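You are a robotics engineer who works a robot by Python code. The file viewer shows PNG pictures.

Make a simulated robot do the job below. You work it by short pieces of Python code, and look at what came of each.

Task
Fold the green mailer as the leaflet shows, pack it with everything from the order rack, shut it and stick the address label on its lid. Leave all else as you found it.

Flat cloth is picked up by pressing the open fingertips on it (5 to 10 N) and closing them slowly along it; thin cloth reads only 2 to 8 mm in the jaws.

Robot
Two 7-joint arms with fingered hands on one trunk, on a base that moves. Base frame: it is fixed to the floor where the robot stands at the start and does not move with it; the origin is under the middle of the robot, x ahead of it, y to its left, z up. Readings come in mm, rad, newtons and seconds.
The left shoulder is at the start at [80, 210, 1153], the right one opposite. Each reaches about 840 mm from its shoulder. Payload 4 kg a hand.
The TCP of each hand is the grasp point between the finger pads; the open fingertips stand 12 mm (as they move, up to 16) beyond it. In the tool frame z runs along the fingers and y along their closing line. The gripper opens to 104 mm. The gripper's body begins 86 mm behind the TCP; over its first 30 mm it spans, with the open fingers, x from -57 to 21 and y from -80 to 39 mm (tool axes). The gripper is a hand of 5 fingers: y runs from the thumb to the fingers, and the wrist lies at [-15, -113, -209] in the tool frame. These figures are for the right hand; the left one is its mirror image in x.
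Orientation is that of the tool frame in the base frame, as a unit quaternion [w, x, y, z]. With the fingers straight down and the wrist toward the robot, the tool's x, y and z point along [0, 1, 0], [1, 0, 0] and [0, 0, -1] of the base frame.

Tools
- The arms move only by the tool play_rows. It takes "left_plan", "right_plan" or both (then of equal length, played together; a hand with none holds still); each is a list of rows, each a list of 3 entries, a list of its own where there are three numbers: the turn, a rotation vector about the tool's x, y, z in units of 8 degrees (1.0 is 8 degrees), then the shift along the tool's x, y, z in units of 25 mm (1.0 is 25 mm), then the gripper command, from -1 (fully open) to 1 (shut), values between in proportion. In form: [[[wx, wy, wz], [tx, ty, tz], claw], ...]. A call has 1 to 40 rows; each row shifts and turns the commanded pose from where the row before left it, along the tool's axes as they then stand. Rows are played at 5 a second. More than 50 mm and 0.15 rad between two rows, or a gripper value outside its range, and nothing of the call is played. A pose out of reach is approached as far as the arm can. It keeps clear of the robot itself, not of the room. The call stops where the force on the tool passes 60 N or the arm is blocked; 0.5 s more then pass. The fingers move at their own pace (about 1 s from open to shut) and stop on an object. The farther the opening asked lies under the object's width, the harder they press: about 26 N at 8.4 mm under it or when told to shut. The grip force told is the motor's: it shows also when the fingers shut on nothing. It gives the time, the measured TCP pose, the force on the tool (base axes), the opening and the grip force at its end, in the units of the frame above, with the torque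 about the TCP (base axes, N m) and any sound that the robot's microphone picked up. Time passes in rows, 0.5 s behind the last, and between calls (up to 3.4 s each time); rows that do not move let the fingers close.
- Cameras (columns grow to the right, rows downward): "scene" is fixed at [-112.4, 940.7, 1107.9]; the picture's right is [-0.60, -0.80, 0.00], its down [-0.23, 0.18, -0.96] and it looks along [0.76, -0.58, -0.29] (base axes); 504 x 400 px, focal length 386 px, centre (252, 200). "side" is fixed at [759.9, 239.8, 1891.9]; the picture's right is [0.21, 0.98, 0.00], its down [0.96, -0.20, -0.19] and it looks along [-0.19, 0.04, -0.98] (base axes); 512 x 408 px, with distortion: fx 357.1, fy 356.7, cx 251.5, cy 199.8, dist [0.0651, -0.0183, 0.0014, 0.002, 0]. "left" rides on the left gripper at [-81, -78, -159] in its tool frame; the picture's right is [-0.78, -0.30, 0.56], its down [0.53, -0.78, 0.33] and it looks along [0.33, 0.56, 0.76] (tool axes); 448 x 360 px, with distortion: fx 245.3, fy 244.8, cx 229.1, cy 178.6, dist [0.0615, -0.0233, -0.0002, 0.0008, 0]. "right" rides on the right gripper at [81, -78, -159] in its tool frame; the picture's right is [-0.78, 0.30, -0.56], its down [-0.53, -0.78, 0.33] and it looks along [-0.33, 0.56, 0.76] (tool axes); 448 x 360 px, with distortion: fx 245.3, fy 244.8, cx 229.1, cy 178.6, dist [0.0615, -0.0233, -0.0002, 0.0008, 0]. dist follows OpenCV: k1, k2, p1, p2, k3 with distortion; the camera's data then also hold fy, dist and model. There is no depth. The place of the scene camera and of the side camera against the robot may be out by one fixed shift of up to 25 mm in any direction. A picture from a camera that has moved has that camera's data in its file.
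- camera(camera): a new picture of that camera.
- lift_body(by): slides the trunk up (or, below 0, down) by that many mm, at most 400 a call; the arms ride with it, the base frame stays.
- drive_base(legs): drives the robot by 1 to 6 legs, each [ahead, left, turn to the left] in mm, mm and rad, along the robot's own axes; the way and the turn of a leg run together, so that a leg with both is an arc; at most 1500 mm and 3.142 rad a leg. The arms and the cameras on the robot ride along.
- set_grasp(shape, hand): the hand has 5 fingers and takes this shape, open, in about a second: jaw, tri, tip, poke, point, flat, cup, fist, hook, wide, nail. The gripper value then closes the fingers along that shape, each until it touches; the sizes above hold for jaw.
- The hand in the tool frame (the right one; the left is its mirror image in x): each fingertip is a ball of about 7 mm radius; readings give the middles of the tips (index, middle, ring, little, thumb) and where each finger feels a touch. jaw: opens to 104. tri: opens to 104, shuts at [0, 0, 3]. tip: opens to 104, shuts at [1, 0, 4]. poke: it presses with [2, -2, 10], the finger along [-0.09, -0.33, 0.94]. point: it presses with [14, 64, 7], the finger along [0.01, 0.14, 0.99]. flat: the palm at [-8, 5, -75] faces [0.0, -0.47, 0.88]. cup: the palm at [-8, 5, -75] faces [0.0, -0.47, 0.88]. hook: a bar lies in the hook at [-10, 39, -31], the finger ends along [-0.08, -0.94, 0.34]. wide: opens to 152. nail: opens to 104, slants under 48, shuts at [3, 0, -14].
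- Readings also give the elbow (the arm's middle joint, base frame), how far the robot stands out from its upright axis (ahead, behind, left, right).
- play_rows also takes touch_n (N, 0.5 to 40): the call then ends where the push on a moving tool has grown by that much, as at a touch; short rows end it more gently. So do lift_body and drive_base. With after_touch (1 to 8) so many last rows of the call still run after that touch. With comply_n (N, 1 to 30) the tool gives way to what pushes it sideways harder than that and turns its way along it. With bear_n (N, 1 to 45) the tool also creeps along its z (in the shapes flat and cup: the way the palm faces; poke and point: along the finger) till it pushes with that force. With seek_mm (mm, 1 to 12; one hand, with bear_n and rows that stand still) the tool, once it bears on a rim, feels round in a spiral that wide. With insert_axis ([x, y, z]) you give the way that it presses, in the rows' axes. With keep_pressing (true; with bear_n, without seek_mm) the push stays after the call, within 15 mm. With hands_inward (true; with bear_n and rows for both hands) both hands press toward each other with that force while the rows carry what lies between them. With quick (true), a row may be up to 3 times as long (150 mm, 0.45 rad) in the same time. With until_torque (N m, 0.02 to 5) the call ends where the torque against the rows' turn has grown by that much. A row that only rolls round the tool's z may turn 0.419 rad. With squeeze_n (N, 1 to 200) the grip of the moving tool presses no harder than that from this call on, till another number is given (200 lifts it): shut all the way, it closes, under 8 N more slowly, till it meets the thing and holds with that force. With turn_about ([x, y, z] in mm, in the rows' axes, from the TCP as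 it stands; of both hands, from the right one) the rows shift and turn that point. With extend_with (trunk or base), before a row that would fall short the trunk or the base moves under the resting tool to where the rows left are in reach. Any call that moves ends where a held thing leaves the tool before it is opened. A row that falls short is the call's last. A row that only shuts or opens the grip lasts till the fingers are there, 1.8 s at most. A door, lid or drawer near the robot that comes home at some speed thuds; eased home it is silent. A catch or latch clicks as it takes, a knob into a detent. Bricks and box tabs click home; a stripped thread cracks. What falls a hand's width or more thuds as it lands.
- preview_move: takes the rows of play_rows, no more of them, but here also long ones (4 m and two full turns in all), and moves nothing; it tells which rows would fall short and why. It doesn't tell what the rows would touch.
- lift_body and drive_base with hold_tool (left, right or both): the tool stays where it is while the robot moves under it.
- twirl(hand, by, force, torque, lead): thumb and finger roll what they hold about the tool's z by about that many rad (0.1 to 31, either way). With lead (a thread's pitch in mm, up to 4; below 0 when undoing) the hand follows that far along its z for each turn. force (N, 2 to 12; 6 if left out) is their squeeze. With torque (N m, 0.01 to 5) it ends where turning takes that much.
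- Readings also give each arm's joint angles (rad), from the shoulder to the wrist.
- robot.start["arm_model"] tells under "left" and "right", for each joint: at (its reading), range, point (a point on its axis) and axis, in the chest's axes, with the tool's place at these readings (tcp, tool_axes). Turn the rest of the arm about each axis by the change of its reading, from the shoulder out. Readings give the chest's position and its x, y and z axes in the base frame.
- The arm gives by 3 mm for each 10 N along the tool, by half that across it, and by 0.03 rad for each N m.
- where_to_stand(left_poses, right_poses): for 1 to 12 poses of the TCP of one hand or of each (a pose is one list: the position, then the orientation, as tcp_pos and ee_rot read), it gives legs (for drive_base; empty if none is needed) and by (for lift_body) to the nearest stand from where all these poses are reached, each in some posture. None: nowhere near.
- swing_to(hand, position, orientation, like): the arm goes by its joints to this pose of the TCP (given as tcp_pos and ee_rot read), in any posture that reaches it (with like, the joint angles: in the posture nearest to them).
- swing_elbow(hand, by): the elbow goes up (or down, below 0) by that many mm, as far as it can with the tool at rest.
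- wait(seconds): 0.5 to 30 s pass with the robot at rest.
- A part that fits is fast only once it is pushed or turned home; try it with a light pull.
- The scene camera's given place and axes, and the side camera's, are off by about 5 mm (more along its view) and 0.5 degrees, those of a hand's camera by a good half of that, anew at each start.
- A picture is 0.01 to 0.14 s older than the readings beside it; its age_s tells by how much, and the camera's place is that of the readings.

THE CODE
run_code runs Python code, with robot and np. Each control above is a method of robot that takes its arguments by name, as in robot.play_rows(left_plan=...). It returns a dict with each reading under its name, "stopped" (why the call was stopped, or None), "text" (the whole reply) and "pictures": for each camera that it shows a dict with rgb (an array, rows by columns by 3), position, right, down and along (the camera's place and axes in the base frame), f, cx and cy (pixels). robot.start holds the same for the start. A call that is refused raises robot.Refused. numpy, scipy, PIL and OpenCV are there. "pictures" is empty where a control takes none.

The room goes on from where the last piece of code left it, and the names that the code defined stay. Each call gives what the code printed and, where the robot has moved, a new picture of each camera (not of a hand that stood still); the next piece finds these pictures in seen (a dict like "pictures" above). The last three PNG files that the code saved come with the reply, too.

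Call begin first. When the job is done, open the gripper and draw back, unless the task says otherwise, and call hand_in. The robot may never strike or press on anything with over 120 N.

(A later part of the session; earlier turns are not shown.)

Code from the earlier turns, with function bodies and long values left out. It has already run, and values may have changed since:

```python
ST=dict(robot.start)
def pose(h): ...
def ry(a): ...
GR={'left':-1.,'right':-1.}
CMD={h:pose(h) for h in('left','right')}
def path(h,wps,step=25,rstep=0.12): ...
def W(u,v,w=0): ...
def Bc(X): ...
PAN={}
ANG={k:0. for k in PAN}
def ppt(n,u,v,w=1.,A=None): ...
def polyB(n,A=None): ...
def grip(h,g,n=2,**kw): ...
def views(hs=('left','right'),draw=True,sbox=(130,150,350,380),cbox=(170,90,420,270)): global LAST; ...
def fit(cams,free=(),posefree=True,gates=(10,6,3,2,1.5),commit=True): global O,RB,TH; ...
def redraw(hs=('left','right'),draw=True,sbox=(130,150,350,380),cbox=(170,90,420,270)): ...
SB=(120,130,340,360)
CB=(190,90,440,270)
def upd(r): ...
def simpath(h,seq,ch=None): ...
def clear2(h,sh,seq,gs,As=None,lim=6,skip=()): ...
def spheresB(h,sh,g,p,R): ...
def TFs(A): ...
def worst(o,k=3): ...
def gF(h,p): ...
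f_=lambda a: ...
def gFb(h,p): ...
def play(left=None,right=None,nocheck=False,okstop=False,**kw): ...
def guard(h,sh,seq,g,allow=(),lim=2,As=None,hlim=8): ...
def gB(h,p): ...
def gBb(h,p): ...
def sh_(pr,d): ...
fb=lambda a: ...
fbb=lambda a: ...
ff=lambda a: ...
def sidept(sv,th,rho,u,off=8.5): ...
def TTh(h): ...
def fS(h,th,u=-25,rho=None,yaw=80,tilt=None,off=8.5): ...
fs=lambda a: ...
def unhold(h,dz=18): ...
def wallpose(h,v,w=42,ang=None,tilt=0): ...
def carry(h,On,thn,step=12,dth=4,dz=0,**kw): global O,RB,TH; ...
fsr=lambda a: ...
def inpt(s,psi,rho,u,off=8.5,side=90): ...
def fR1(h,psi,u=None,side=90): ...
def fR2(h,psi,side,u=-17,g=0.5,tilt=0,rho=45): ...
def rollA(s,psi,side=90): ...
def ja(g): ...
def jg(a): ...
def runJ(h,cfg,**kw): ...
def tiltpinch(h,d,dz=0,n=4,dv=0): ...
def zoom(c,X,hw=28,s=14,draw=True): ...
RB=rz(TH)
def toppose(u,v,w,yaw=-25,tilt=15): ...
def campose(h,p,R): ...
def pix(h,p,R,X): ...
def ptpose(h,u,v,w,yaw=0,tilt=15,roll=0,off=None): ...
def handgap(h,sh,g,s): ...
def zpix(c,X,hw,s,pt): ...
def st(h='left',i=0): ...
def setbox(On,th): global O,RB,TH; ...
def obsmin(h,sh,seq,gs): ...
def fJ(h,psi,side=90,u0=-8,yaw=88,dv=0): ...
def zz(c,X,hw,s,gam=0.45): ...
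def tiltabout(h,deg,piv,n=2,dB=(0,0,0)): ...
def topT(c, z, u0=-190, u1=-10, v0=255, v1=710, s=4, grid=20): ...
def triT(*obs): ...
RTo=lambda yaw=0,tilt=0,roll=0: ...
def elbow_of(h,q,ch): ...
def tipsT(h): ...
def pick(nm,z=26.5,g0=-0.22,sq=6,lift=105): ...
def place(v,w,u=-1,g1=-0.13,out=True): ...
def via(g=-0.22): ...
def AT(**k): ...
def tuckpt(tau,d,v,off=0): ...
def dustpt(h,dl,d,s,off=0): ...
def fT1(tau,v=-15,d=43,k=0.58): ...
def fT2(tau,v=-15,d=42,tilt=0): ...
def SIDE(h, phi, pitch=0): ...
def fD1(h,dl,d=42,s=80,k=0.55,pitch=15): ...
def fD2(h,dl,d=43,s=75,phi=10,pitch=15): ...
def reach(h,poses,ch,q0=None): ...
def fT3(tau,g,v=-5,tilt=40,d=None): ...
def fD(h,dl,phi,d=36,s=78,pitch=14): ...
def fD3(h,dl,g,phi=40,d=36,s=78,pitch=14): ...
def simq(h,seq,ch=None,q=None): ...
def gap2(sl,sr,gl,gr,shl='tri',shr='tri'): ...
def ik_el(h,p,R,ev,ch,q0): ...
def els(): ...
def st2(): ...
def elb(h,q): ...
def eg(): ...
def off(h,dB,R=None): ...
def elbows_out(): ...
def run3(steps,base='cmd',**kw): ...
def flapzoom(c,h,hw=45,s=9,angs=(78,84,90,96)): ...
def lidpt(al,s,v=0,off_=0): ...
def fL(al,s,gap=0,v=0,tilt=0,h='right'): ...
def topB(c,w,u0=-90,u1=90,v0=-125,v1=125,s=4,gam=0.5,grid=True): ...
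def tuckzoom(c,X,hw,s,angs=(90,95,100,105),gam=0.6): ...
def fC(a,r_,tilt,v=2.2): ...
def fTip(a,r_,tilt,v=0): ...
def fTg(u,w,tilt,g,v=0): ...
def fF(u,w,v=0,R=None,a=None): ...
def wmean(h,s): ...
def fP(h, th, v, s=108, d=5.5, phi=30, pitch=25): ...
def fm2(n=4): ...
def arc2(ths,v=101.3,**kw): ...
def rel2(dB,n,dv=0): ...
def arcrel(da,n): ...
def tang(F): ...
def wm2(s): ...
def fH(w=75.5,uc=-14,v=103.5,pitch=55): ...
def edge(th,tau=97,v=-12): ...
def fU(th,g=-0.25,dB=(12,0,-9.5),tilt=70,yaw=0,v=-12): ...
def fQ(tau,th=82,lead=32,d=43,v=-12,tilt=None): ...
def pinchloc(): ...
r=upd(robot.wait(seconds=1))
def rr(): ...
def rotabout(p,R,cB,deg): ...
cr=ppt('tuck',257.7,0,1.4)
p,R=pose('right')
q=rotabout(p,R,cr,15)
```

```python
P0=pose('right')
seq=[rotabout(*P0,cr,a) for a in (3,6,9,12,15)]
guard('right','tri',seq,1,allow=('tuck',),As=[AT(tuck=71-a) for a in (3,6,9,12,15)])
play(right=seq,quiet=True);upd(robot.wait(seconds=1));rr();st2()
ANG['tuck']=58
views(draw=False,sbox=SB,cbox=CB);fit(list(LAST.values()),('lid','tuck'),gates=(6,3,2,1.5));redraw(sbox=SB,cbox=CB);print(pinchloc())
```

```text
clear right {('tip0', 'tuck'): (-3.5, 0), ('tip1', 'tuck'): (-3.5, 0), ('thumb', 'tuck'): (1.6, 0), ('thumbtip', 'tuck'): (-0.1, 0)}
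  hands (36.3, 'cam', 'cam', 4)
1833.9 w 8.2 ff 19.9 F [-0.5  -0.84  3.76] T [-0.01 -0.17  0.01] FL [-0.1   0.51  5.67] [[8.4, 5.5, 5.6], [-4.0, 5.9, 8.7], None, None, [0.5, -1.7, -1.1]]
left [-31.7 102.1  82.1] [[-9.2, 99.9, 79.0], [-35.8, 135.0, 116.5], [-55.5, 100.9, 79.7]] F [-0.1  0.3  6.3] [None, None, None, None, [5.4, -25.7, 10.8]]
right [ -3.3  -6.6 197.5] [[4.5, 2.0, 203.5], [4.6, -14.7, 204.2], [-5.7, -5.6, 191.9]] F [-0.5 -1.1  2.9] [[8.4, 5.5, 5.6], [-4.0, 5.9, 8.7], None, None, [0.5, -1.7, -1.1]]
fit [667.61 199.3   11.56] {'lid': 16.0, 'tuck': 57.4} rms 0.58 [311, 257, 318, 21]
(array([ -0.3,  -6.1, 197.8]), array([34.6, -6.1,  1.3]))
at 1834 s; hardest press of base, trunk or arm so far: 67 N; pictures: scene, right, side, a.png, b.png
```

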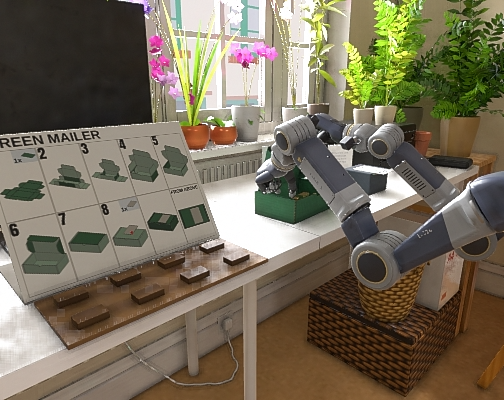

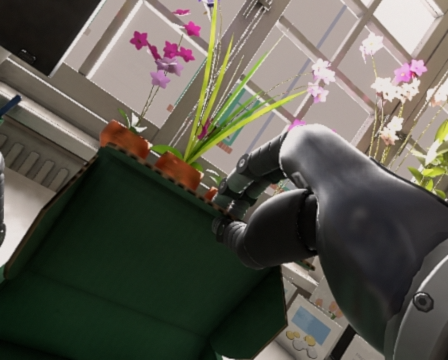

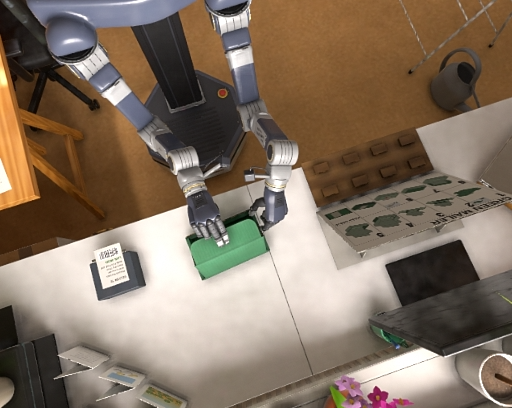

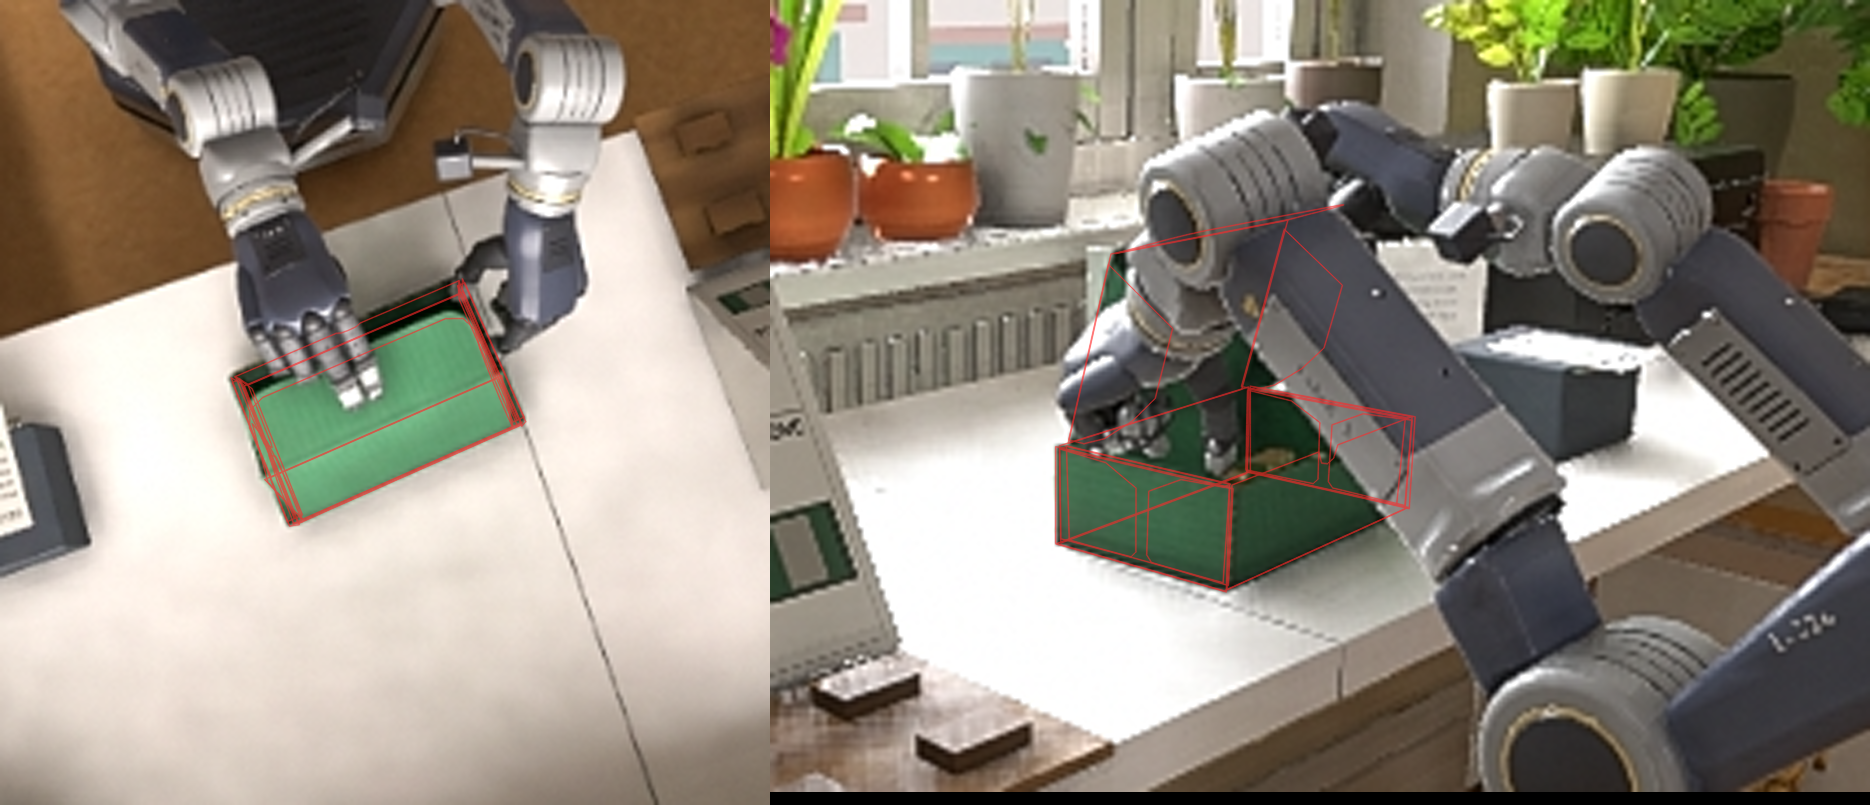

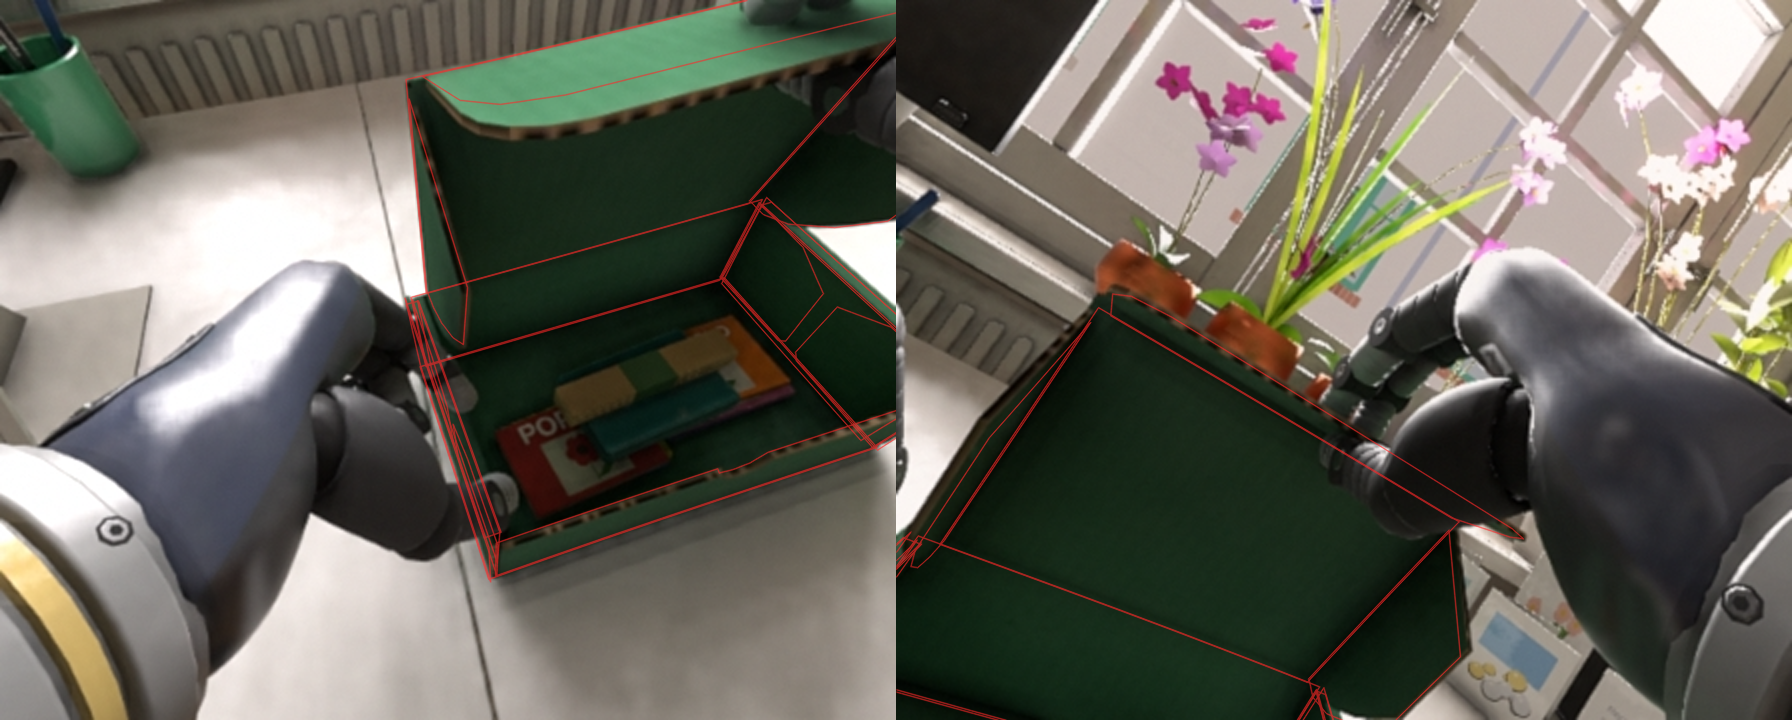

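```python
seq=[rotabout(*P0,cr,a) for a in (18,21,24,26)]
play(right=seq,quiet=True,base='cmd');upd(robot.wait(seconds=1));rr()
print(PAN['dustL']);print(PAN['lid']);print(PAN['tuck']);print(PAN['front']);print(PAN['inL']);print(PAN['rollL'])
for th in (70,75,80,85,90,95,100):
    print(th,polyB('dustL',AT(lid=91-th))[:,2].min().round(1),polyB('dustL',AT(lid=91-th,dustL=60))[:,2].min().round(1))
print(polyB('rollL',None).round(1))
```

```text
1836.2 w 8.9 ff 20.7 F [-0.67 -0.24  3.93] T [ 0.   -0.18 -0.01] FL [0.08 0.24 5.63] [[8.7, 4.2, 5.1], [-5.3, 6.4, 9.0], None, None, [1.3, -1.4, -1.3]]
('lid', (0, 95.2), (0, 1), [(131.7, 95.2), (134.7, 107.2), (144.7, 121.2), (164.7, 138.2), (185.7, 150.4), (231.7, 150.4), (250.7, 95.2)])
('back', (129.7, 0), (1, 0), [(129.7, -95.2), (257.7, -95.2), (257.7, 95.2), (129.7, 95.2)])
('lid', (257.7, 0), (1, 0), [(257.7, -90.3), (297.7, -90.3), (309.7, -85), (314.7, -73), (314.7, 73), (309.7, 85), (297.7, 90.3), (257.7, 90.3)])
('floor', (-65.3, 0), (-1, 0), [(-65.3, -103.6), (-130.3, -103.6), (-130.3, -11), (-122.3, -7), (-120.3, 0), (-122.3, 7), (-130.3, 11), (-130.3, 103.6), (-65.3, 103.6)])
('rollL', (0, 178.4), (0, 1), [(-62.5, 178.4), (-60, 240.3), (60, 240.3), (62.5, 178.4)])
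('sideL', (0, 171.60000000000002), (0, 1), [(-62.5, 171.60000000000002), (-62.5, 178.4), (62.5, 178.4), (62.5, 171.60000000000002)])
70 66.0 66.4
75 67.1 67.3
80 67.4 67.3
85 67.4 67.4
90 67.4 67.4
95 67.4 67.4
100 67.4 67.4
[[-62.5 107.2  64.9]
 [-62.5 100.4  64.9]
 [ 62.5 100.4  64.9]
 [ 62.5 107.2  64.9]]
at 1836 s; hardest press of base, trunk or arm so far: 67 N; pictures: scene, right, side
```

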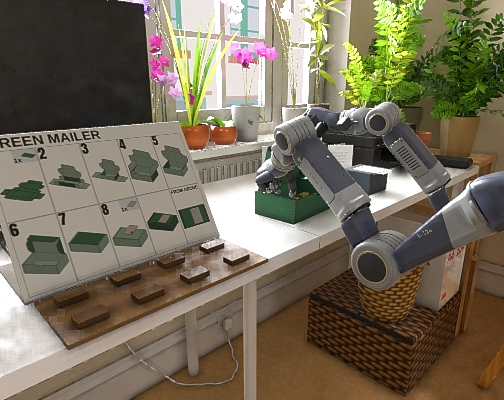

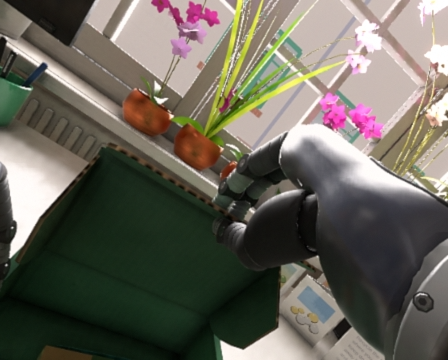

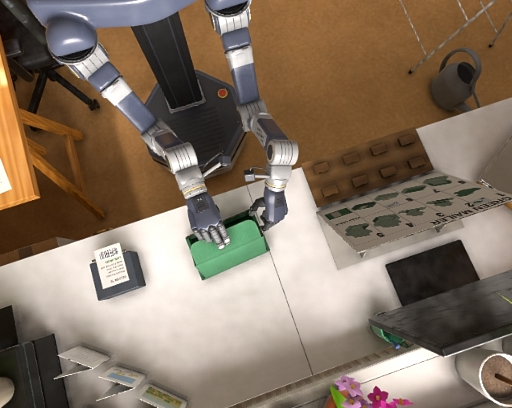

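```python
ANG['tuck']=49
views(draw=False,sbox=SB,cbox=CB);fit(list(LAST.values()),('lid','tuck','dustL','dustR'),gates=(6,3,2,1.5));redraw(sbox=SB,cbox=CB);print(pinchloc())
def hh(h,sh,g,ps):
    o='left' if h=='right' else 'right';n2,X2,r2=spheresB(o,ST[o+'_shape'],GR[o],*pose(o));n1,X1,r1=spheresB(h,sh,g,*ps)
    D=np.linalg.norm(X1[:,None]-X2[None],axis=2)-r1[:,None]-r2[None];i,j=np.unravel_index(D.argmin(),D.shape);return round(float(D[i,j]),1),n1[i],n2[j]
for phi in (35,45,55,65):
  for pitch in (5,15,25):
    ps=fD('left',91,phi,d=42,s=82,pitch=pitch)
    s=path('left',[off('left',[0,10,30]),ps])
    print(phi,pitch,np.round(simpath('left',s)[:3],2),hh('left','tri',0.45,ps),clear2('left','tri',[ps],[0.45]))
```

```text
fit [667.73 199.29  11.61] {'lid': 16.1, 'tuck': 50.2, 'dustL': 101.3, 'dustR': 91.0} rms 0.60 [281, 253, 299, 53]
(array([  1.3,  -4.3, 203.9]), array([35.1, -4.3, -0.7]))
35 5 [-0.65  0.45  0.12] (56.9, 'cam', 'cam') {('thumbtip', 'dustL'): (-1.7, 0)}
35 15 [-0.87  0.45  0.13] (39.6, 'cam', 'cam') {('tip0', 'dustL'): (4.8, 0), ('thumbtip', 'dustL'): (-1.7, 0)}
35 25 [-1.07  0.45  0.12] (29.2, 'cam', 'cam') {('tip0', 'dustL'): (3.5, 0), ('thumbtip', 'dustL'): (-1.8, 0)}
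45 5 [-0.59  0.45  0.17] (29.7, 'cam', 'cam') {('thumbtip', 'dustL'): (-2.5, 0)}
45 15 [-0.84  0.45  0.16] (12.5, 'cam', 'cam') {('thumbtip', 'dustL'): (-2.6, 0)}
45 25 [-1.07  0.45  0.13] (7.4, 'cam', 'cam') {('thumbtip', 'dustL'): (-2.6, 0)}
55 5 [-0.62  0.45  0.12] (4.4, 'cam', 'cam') {('thumbtip', 'dustL'): (-1.3, 0)}
55 15 [-0.88  0.45  0.17] (-13.8, 'cam', 'cam') {('thumbtip', 'dustL'): (-1.3, 0)}
55 25 [-1.11  0.45  0.16] (-8.9, 'cam', 'cam') {('thumbtip', 'dustL'): (-1.3, 0)}
65 5 [-0.75  0.45  0.15] (-13.7, 'cam', 'cam') {('thumbtip', 'dustL'): (1.0, 0)}
65 15 [-0.98  0.45  0.22] (-31.7, 'cam', 'cam') {('thumbtip', 'dustL'): (1.0, 0)}
65 25 [-1.19  0.45  0.25] (-11.0, 'cam', 'cam') {('thumbtip', 'dustL'): (1.0, 0)}
at 1836 s; hardest press of base, trunk or arm so far: 67 N; pictures: a.png, b.png
```

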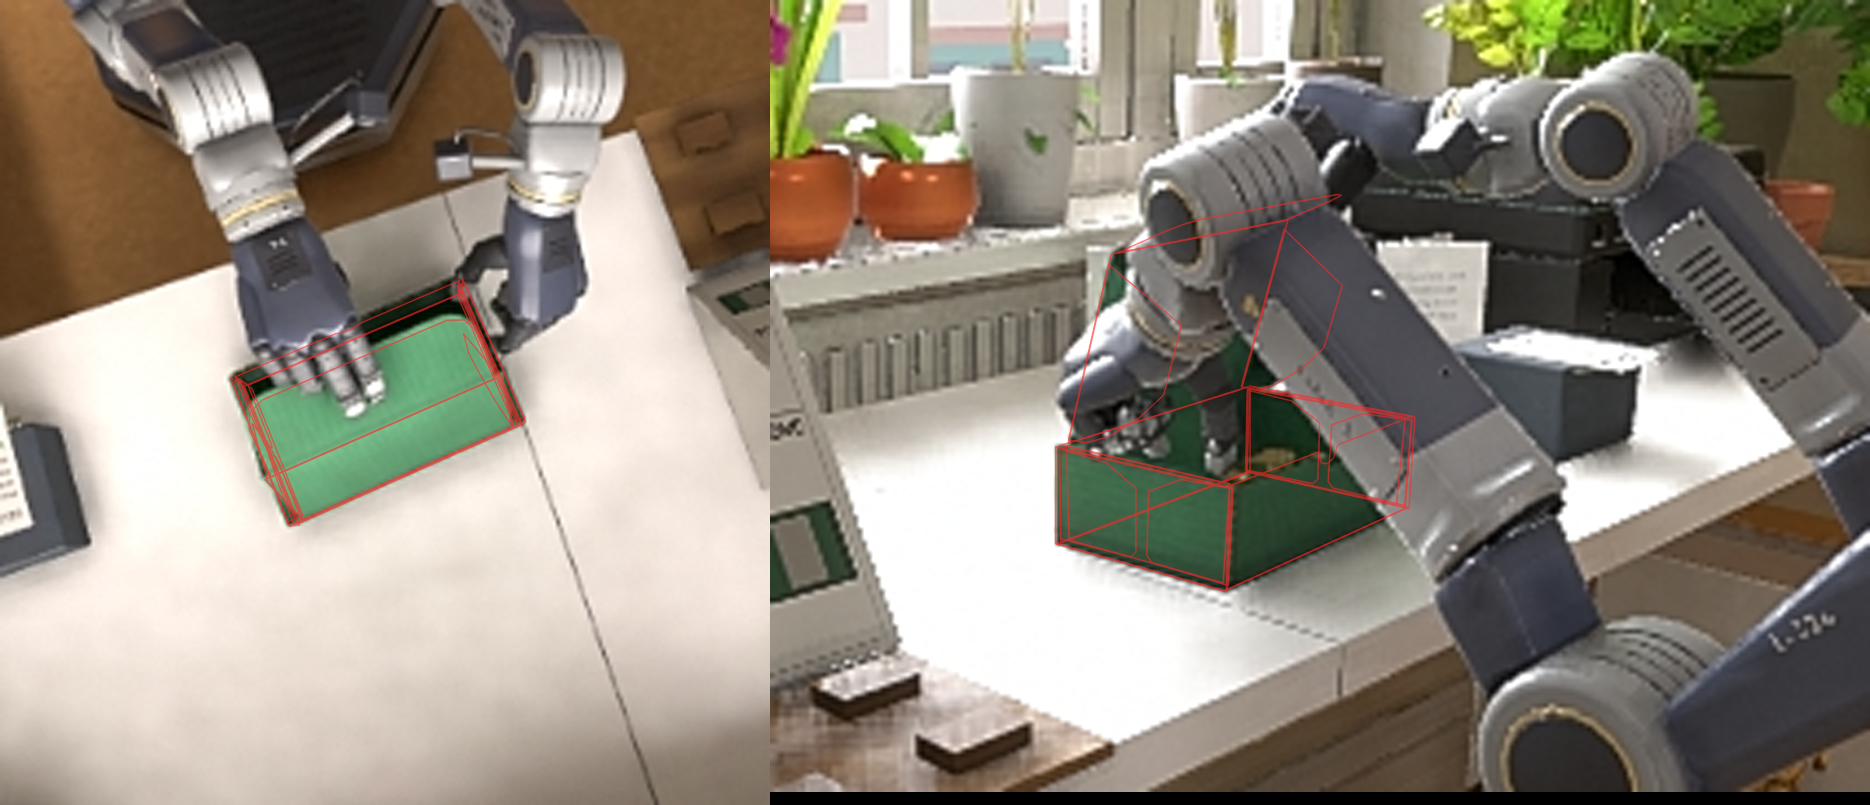

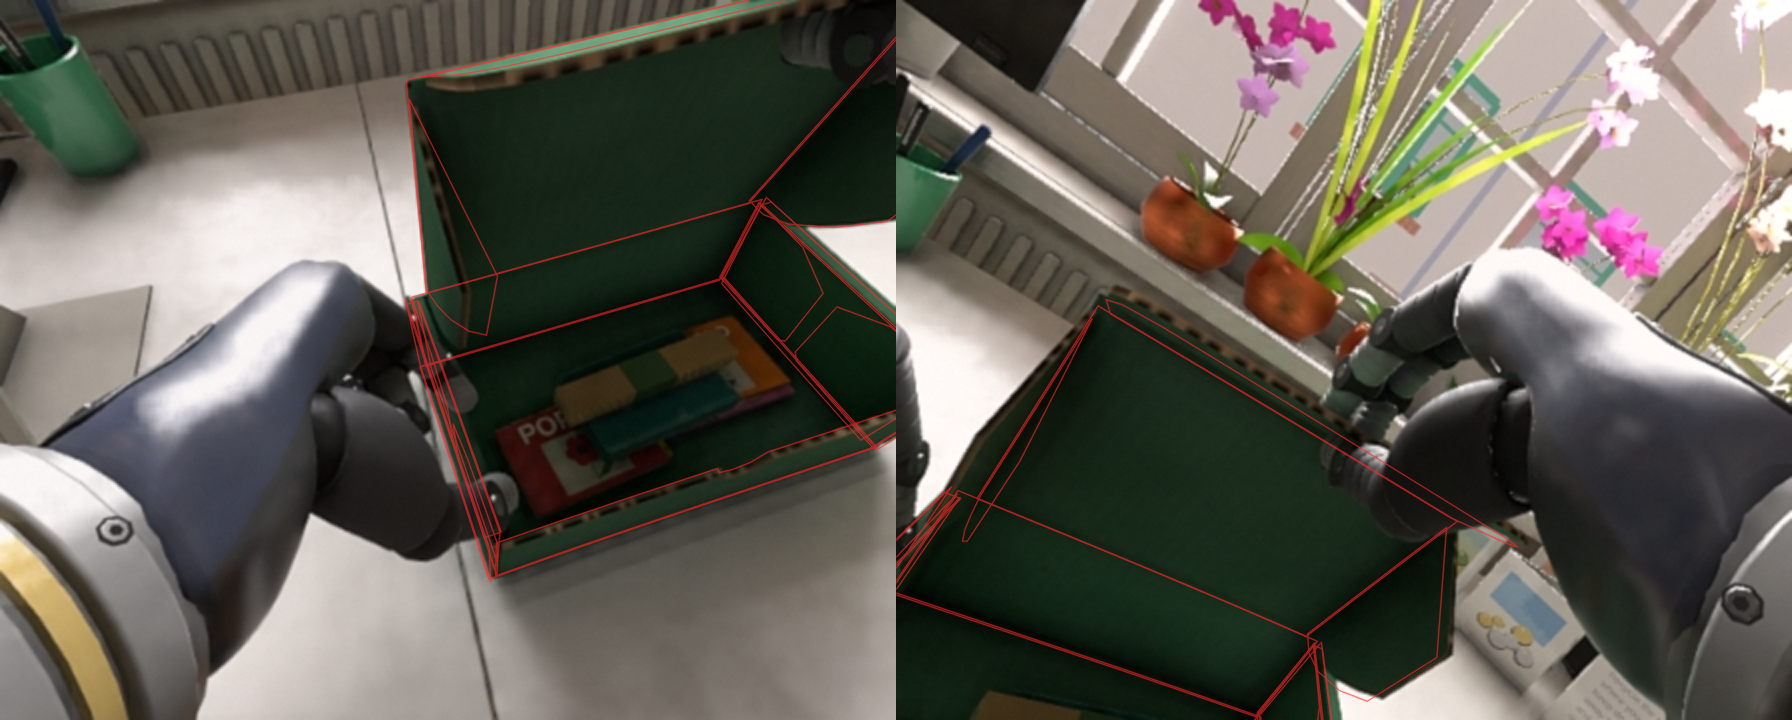

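```python
ANG['dustL']=91;ANG['dustR']=91
def fTh(h,dl,d,off_,phi,g,s=82,pitch=5):
    R=SIDE(h,phi,pitch);return (W(*dustpt(h,dl,d,s,off_))-R@[0,-ja(g),3.2],R)
gT=-0.2
for d,o in ((72,16),(58,16),(48,16),(46,14),(46,11)):
    ps=fTh('left',91,d,o,45,gT);print(d,o,Bc(ps[0]).round(0),hh('left','tip',gT,ps),clear2('left','tip',[ps],[gT]))
A1=off('left',[-4,8,28]);A2=fTh('left',91,76,15,45,gT)
s=path('left',[A1],step=10)+[]
play(left=s,quiet=True);upd(robot.wait(seconds=0.6));rr()
s=path('left',[A2],step=12,rstep=0.09);gs=list(np.linspace(0.4,gT,len(s)))
guard('left','tip',s,gs,lim=3);print(simpath('left',s)[:3])
play(left=s,gl=gs);st2();print(eg())
views(sbox=SB,cbox=CB)
```

```text
72 16 [  1. 107. 126.] (42.5, 'cam', 'cam') {}
58 16 [ 14. 107. 130.] (42.9, 'cam', 'cam') {}
48 16 [ 24. 107. 132.] (44.6, 'cam', 'cam') {('thumb', 'dustL'): (3.8, 0), ('thumbtip', 'dustL'): (3.6, 0)}
46 14 [ 26. 109. 133.] (46.7, 'cam', 'cam') {('thumb', 'dustL'): (1.0, 0), ('thumbtip', 'dustL'): (1.5, 0)}
46 11 [ 26. 112. 133.] (49.4, 'cam', 'cam') {('thumb', 'dustL'): (-0.3, 0), ('thumbtip', 'dustL'): (-1.5, 0)}
1837.9 w 8.8 ff 20.1 F [-1.24 -0.24  4.58] T [ 0.01 -0.2   0.  ] FL [-0.3   0.1  -0.07] [[8.8, 3.3, 4.1], [-6.0, 6.0, 8.8], None, None, [1.4, -0.1, -1.0]]
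clear left {}
  hands (26.0, 'cam', 'cam', 0)
(np.float64(-0.5771293701602909), np.float64(0.4635045213347855), np.float64(0.13904033536575733))
t=1841.2 stop=None
 left p=[643.4, 306.0, 858.5] F=[0.3, -0.5, 0.3] T=[0.03, -0.02, -0.01] w=61.6 ff=0.2
  right_touch: [[8.3, 4.3, 4.3], [-5.0, 6.1, 8.6], None, None, [1.0, 0.0, -1.0]]
  left joints allow a turn about the tool's z of: [4.887, -3.491]
  hardest press of base, trunk or arm so far: 67 N
  stops so far: 6, the hardest at 64 N
  err left [ 0.41  1.58 -0.99] [-0.06  0.01 -0.09]
left [ -2.4 109.4 124.1] [[27.5, 133.8, 123.8], [-38.6, 140.0, 118.8], [-27.7, 80.2, 124.3]] F [ 0.2 -0.6  0.3] None
right [ -0.3  -5.2 204.2] [[6.4, 3.9, 208.5], [6.9, -13.2, 209.0], [-3.7, -4.3, 199.1]] F [-0.9 -0.9  4.9] [[8.3, 4.3, 4.3], [-5.0, 6.1, 8.6], None, None, [1.0, 0.0, -1.0]]
elbows [[187.0, 146.0, -274.0], [279.0, -105.0, -198.0]] j6 -0.579 -1.002
 elbow gap 278.0
None
at 1841 s; hardest press of base, trunk or arm so far: 67 N; pictures: scene, left, side, a.png, b.png
```

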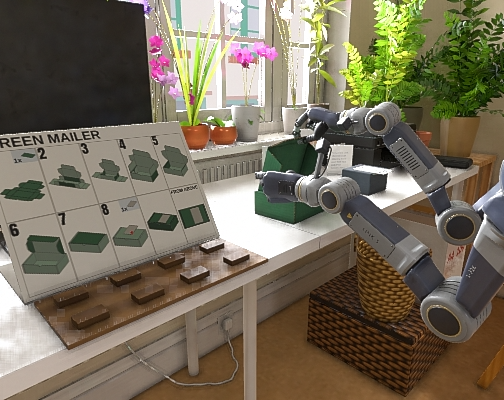

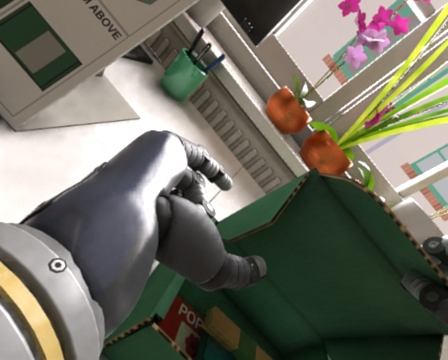

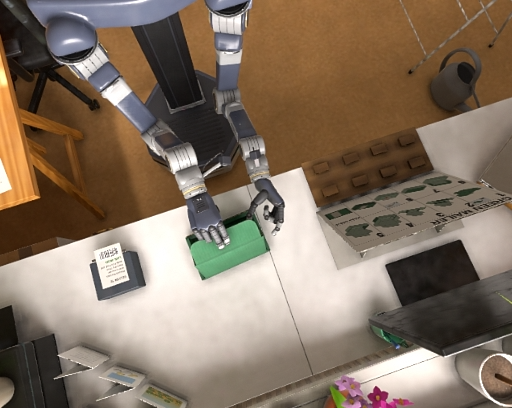

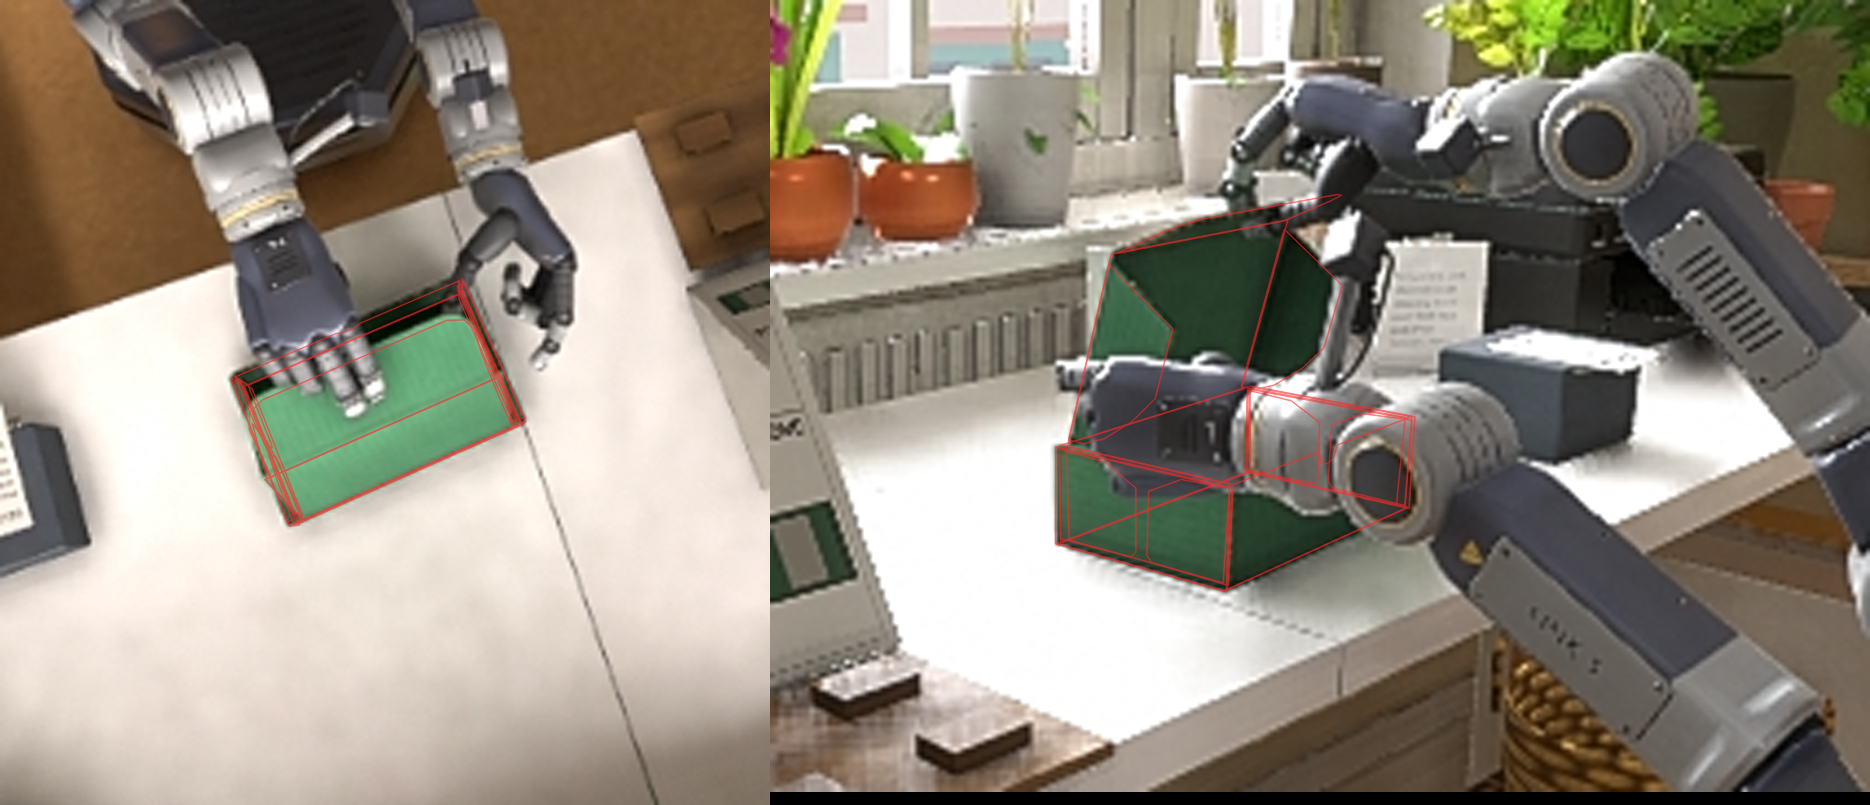

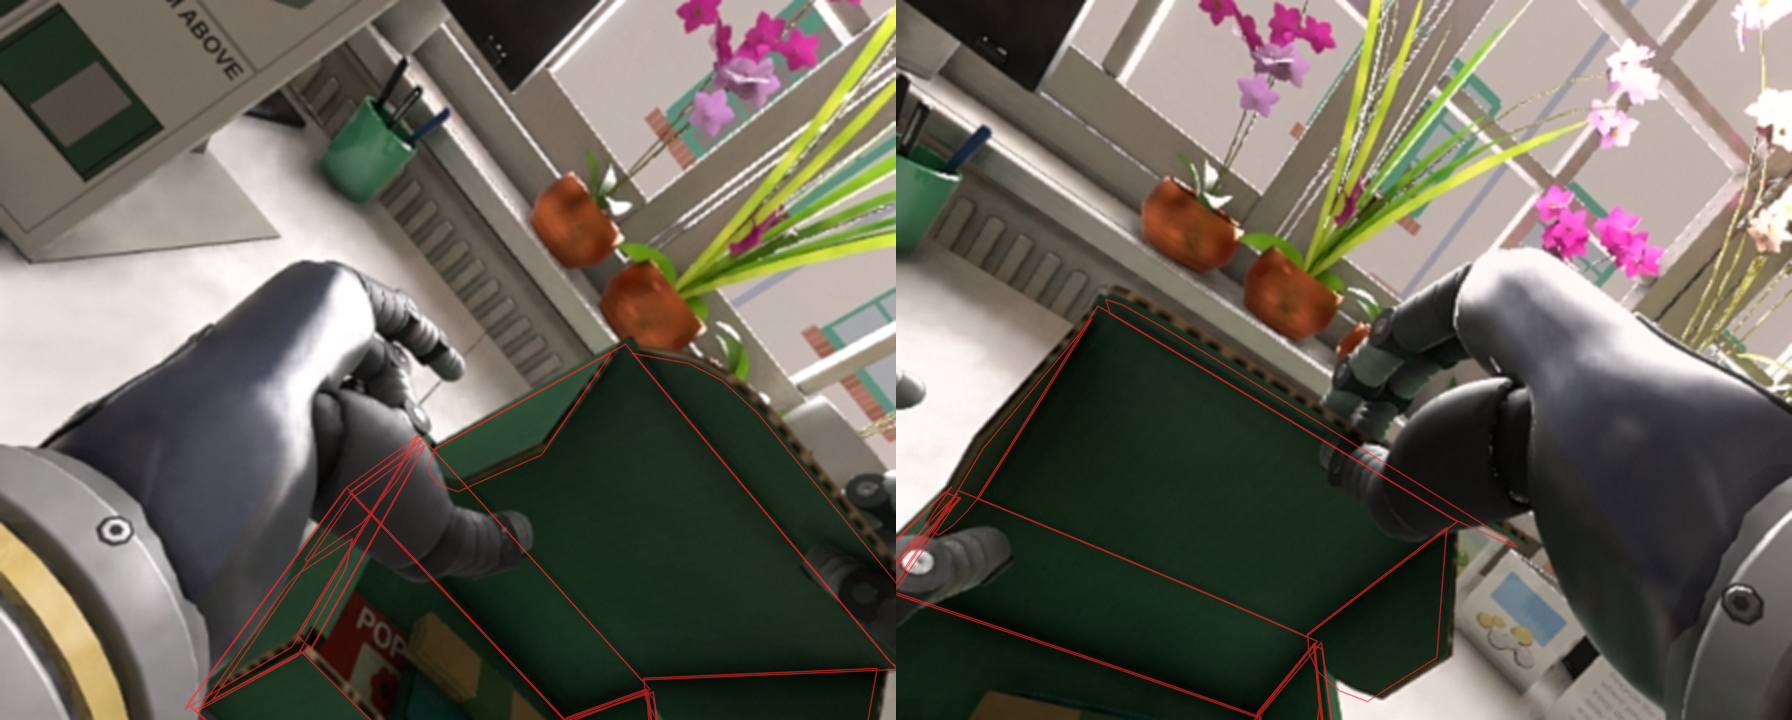

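```python
s=path('left',[fTh('left',91,42,19,45,gT)],step=8)
guard('left','tip',s,gT,lim=0.5);play(left=s,quiet=True)
dls=np.linspace(86,42,10);s=[fTh('left',dl,42,13,45-(91-dl)*0.55,gT) for dl in dls]
guard('left','tip',s,gT,lim=2,allow=('dustL',),As=[AT(dustL=d) for d in dls])
play(left=s[:5],quiet=True);upd(robot.wait(seconds=0.6));rr();print(ST['left_touch'])
play(left=s[5:],quiet=True);upd(robot.wait(seconds=1));rr();print(ST['left_touch'])
ANG['dustL']=44
views(sbox=SB,cbox=CB)
```

```text
clear left {('thumb', 'dustL'): (2.5, 4), ('thumbtip', 'dustL'): (3.5, 4)}
  hands (43.4, 'cam', 'cam', 2)
clear left {('thumb', 'dustL'): (-2.0, 0), ('thumbtip', 'dustL'): (-1.0, 0)}
  hands (59.1, 'cam', 'cam', 0)
1844.5 w 9.3 ff 20.0 F [-0.46 -0.12  4.36] T [-0.02 -0.19  0.02] FL [-0.44 -0.21 -0.48] [[8.7, 3.9, 3.1], [-4.9, 5.8, 7.5], None, None, [0.8, -1.7, -1.3]]
[None, None, None, None, [-1.7, -36.8, -19.1]]
1846.8 w 8.8 ff 20.4 F [0.72 1.41 3.96] T [ 0.02 -0.16 -0.04] FL [-1.17 -1.71 -1.26] [[8.2, 4.3, 3.7], [-5.3, 6.3, 8.2], None, None, [0.9, -1.2, -1.3]]
[None, None, None, None, [-2.3, -37.3, -13.5]]
at 1847 s; hardest press of base, trunk or arm so far: 67 N; pictures: scene, left, side, a.png, b.png
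```

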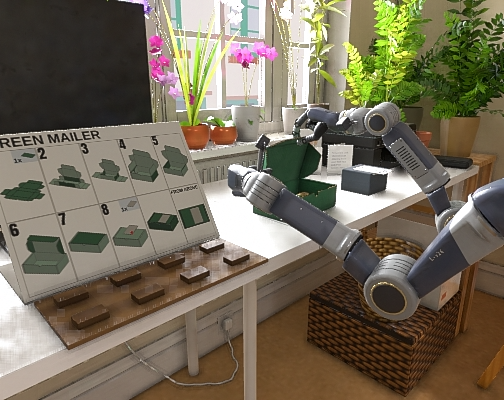

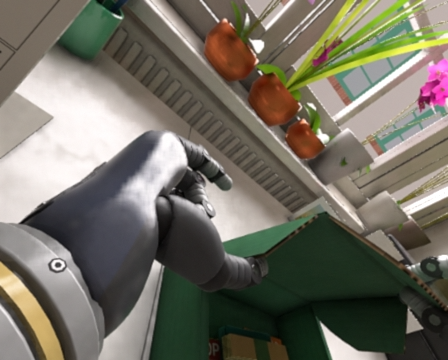

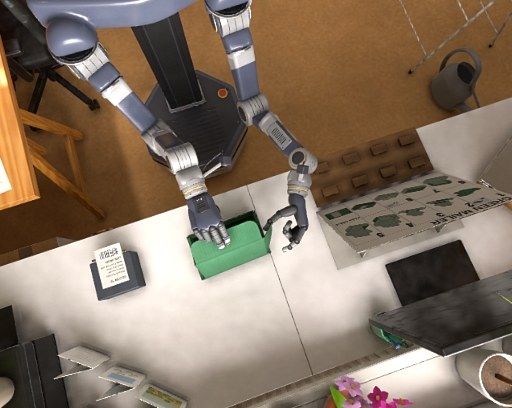

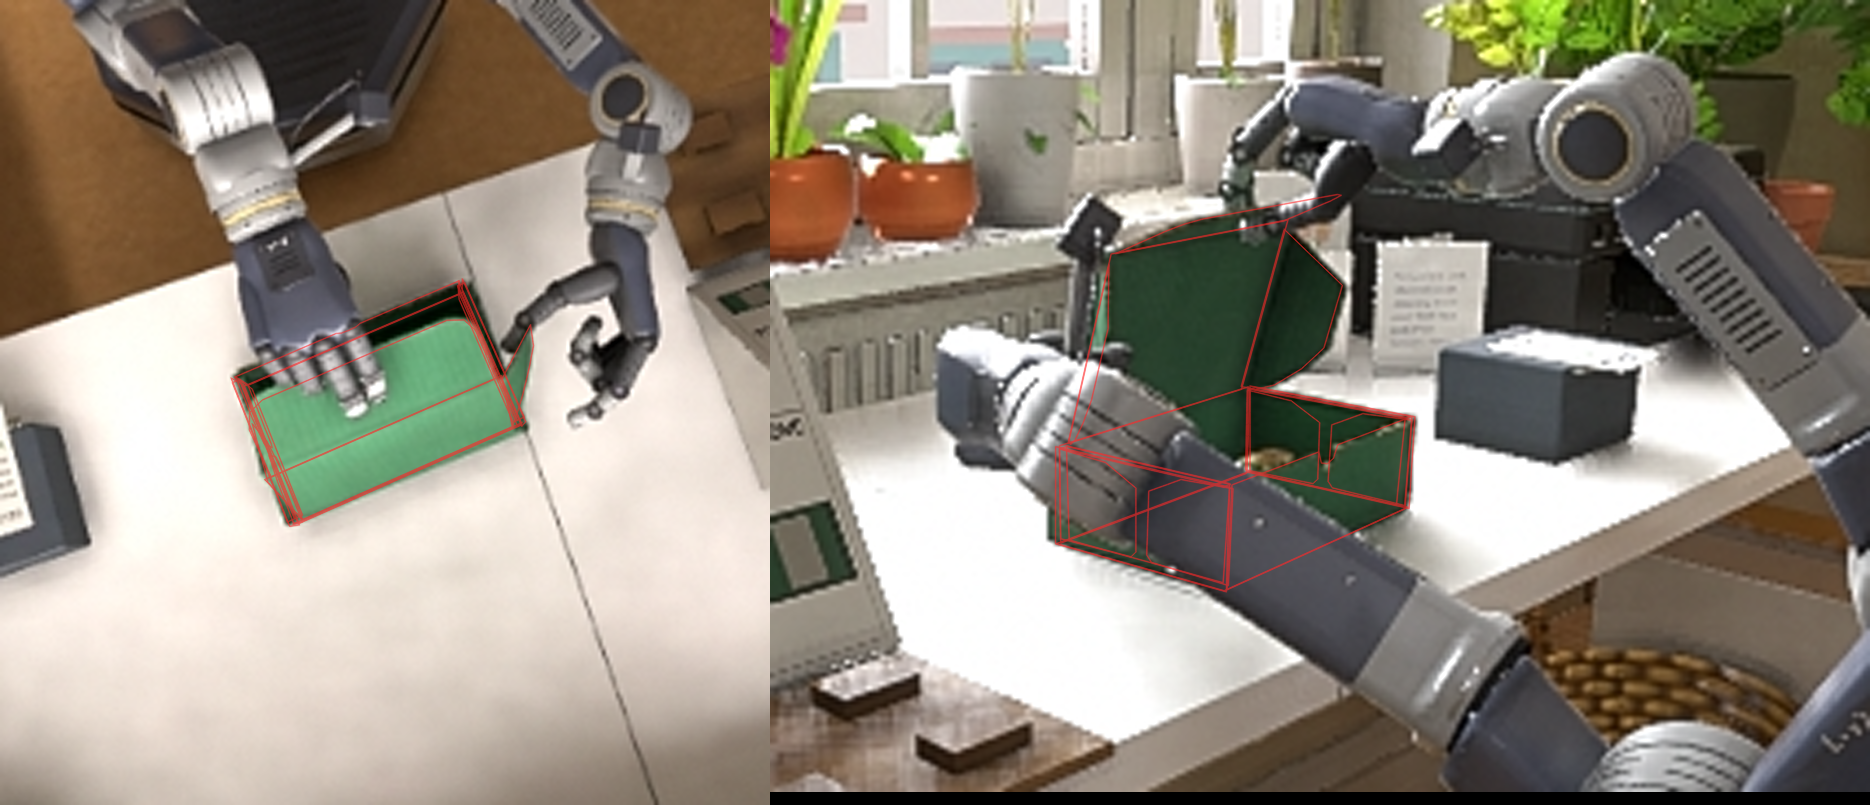

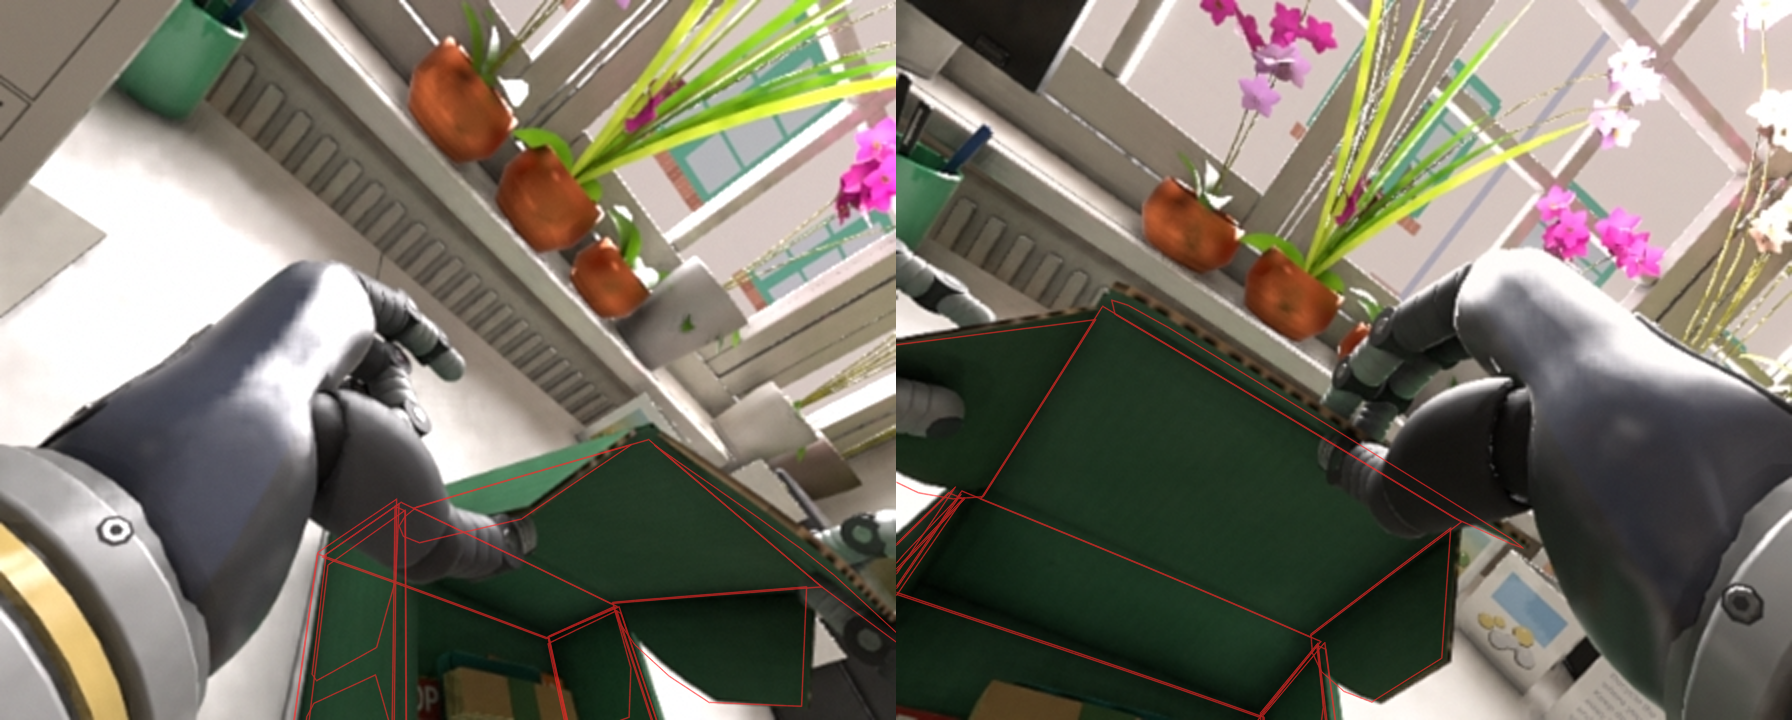

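```python
dls=np.linspace(46,82,8);s=[fTh('left',dl,42,13,45-(91-dl)*0.55,gT) for dl in dls]
play(left=s,quiet=True);upd(robot.wait(seconds=1));rr();print(ST['left_touch'])
ANG['dustL']=66
views(draw=False,sbox=SB,cbox=CB);fit(list(LAST.values()),('lid','tuck','dustL'),gates=(6,3,2,1.5));redraw(sbox=SB,cbox=CB)
```

```text
1849.8 w 9.0 ff 19.7 F [-0.59  1.41  3.81] T [ 0.   -0.18 -0.04] FL [-0.05  0.02 -0.17] [[8.2, 4.1, 3.6], [-4.8, 5.6, 8.4], None, None, [0.9, -1.3, -0.9]]
Traceback (most recent call last):
  File "code287", line 2, in <module>
    play(left=s,quiet=True);upd(robot.wait(seconds=1));rr();print(ST['left_touch'])
                                                                  ~~^^^^^^^^^^^^^^
KeyError: 'left_touch'
at 1850 s; hardest press of base, trunk or arm so far: 67 N; pictures: scene, left, side
```

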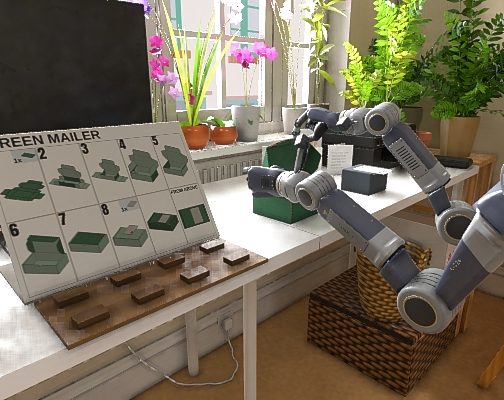

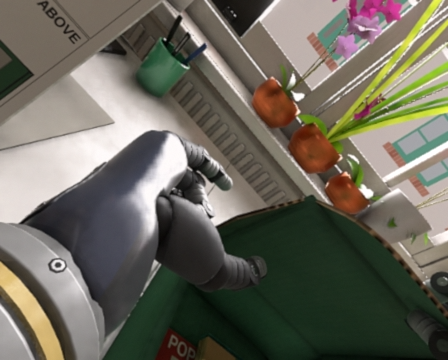

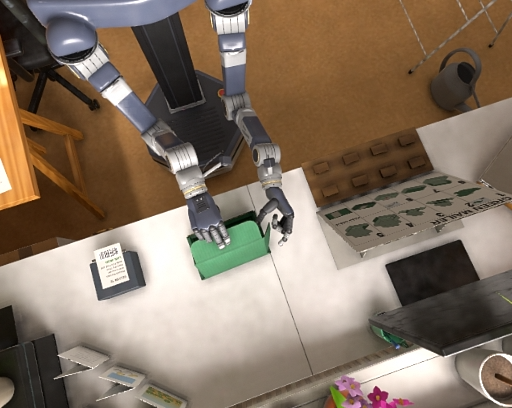

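```python
ANG['dustL']=66
views(draw=False,sbox=SB,cbox=CB);fit(list(LAST.values()),('lid','tuck','dustL'),gates=(6,3,2,1.5));redraw(sbox=SB,cbox=CB)
```

```text
fit [671.02 201.09   9.92] {'lid': 17.0, 'tuck': 47.1, 'dustL': 67.7} rms 0.70 [257, 284, 175, 57]
at 1850 s; hardest press of base, trunk or arm so far: 67 N; pictures: a.png, b.png
```

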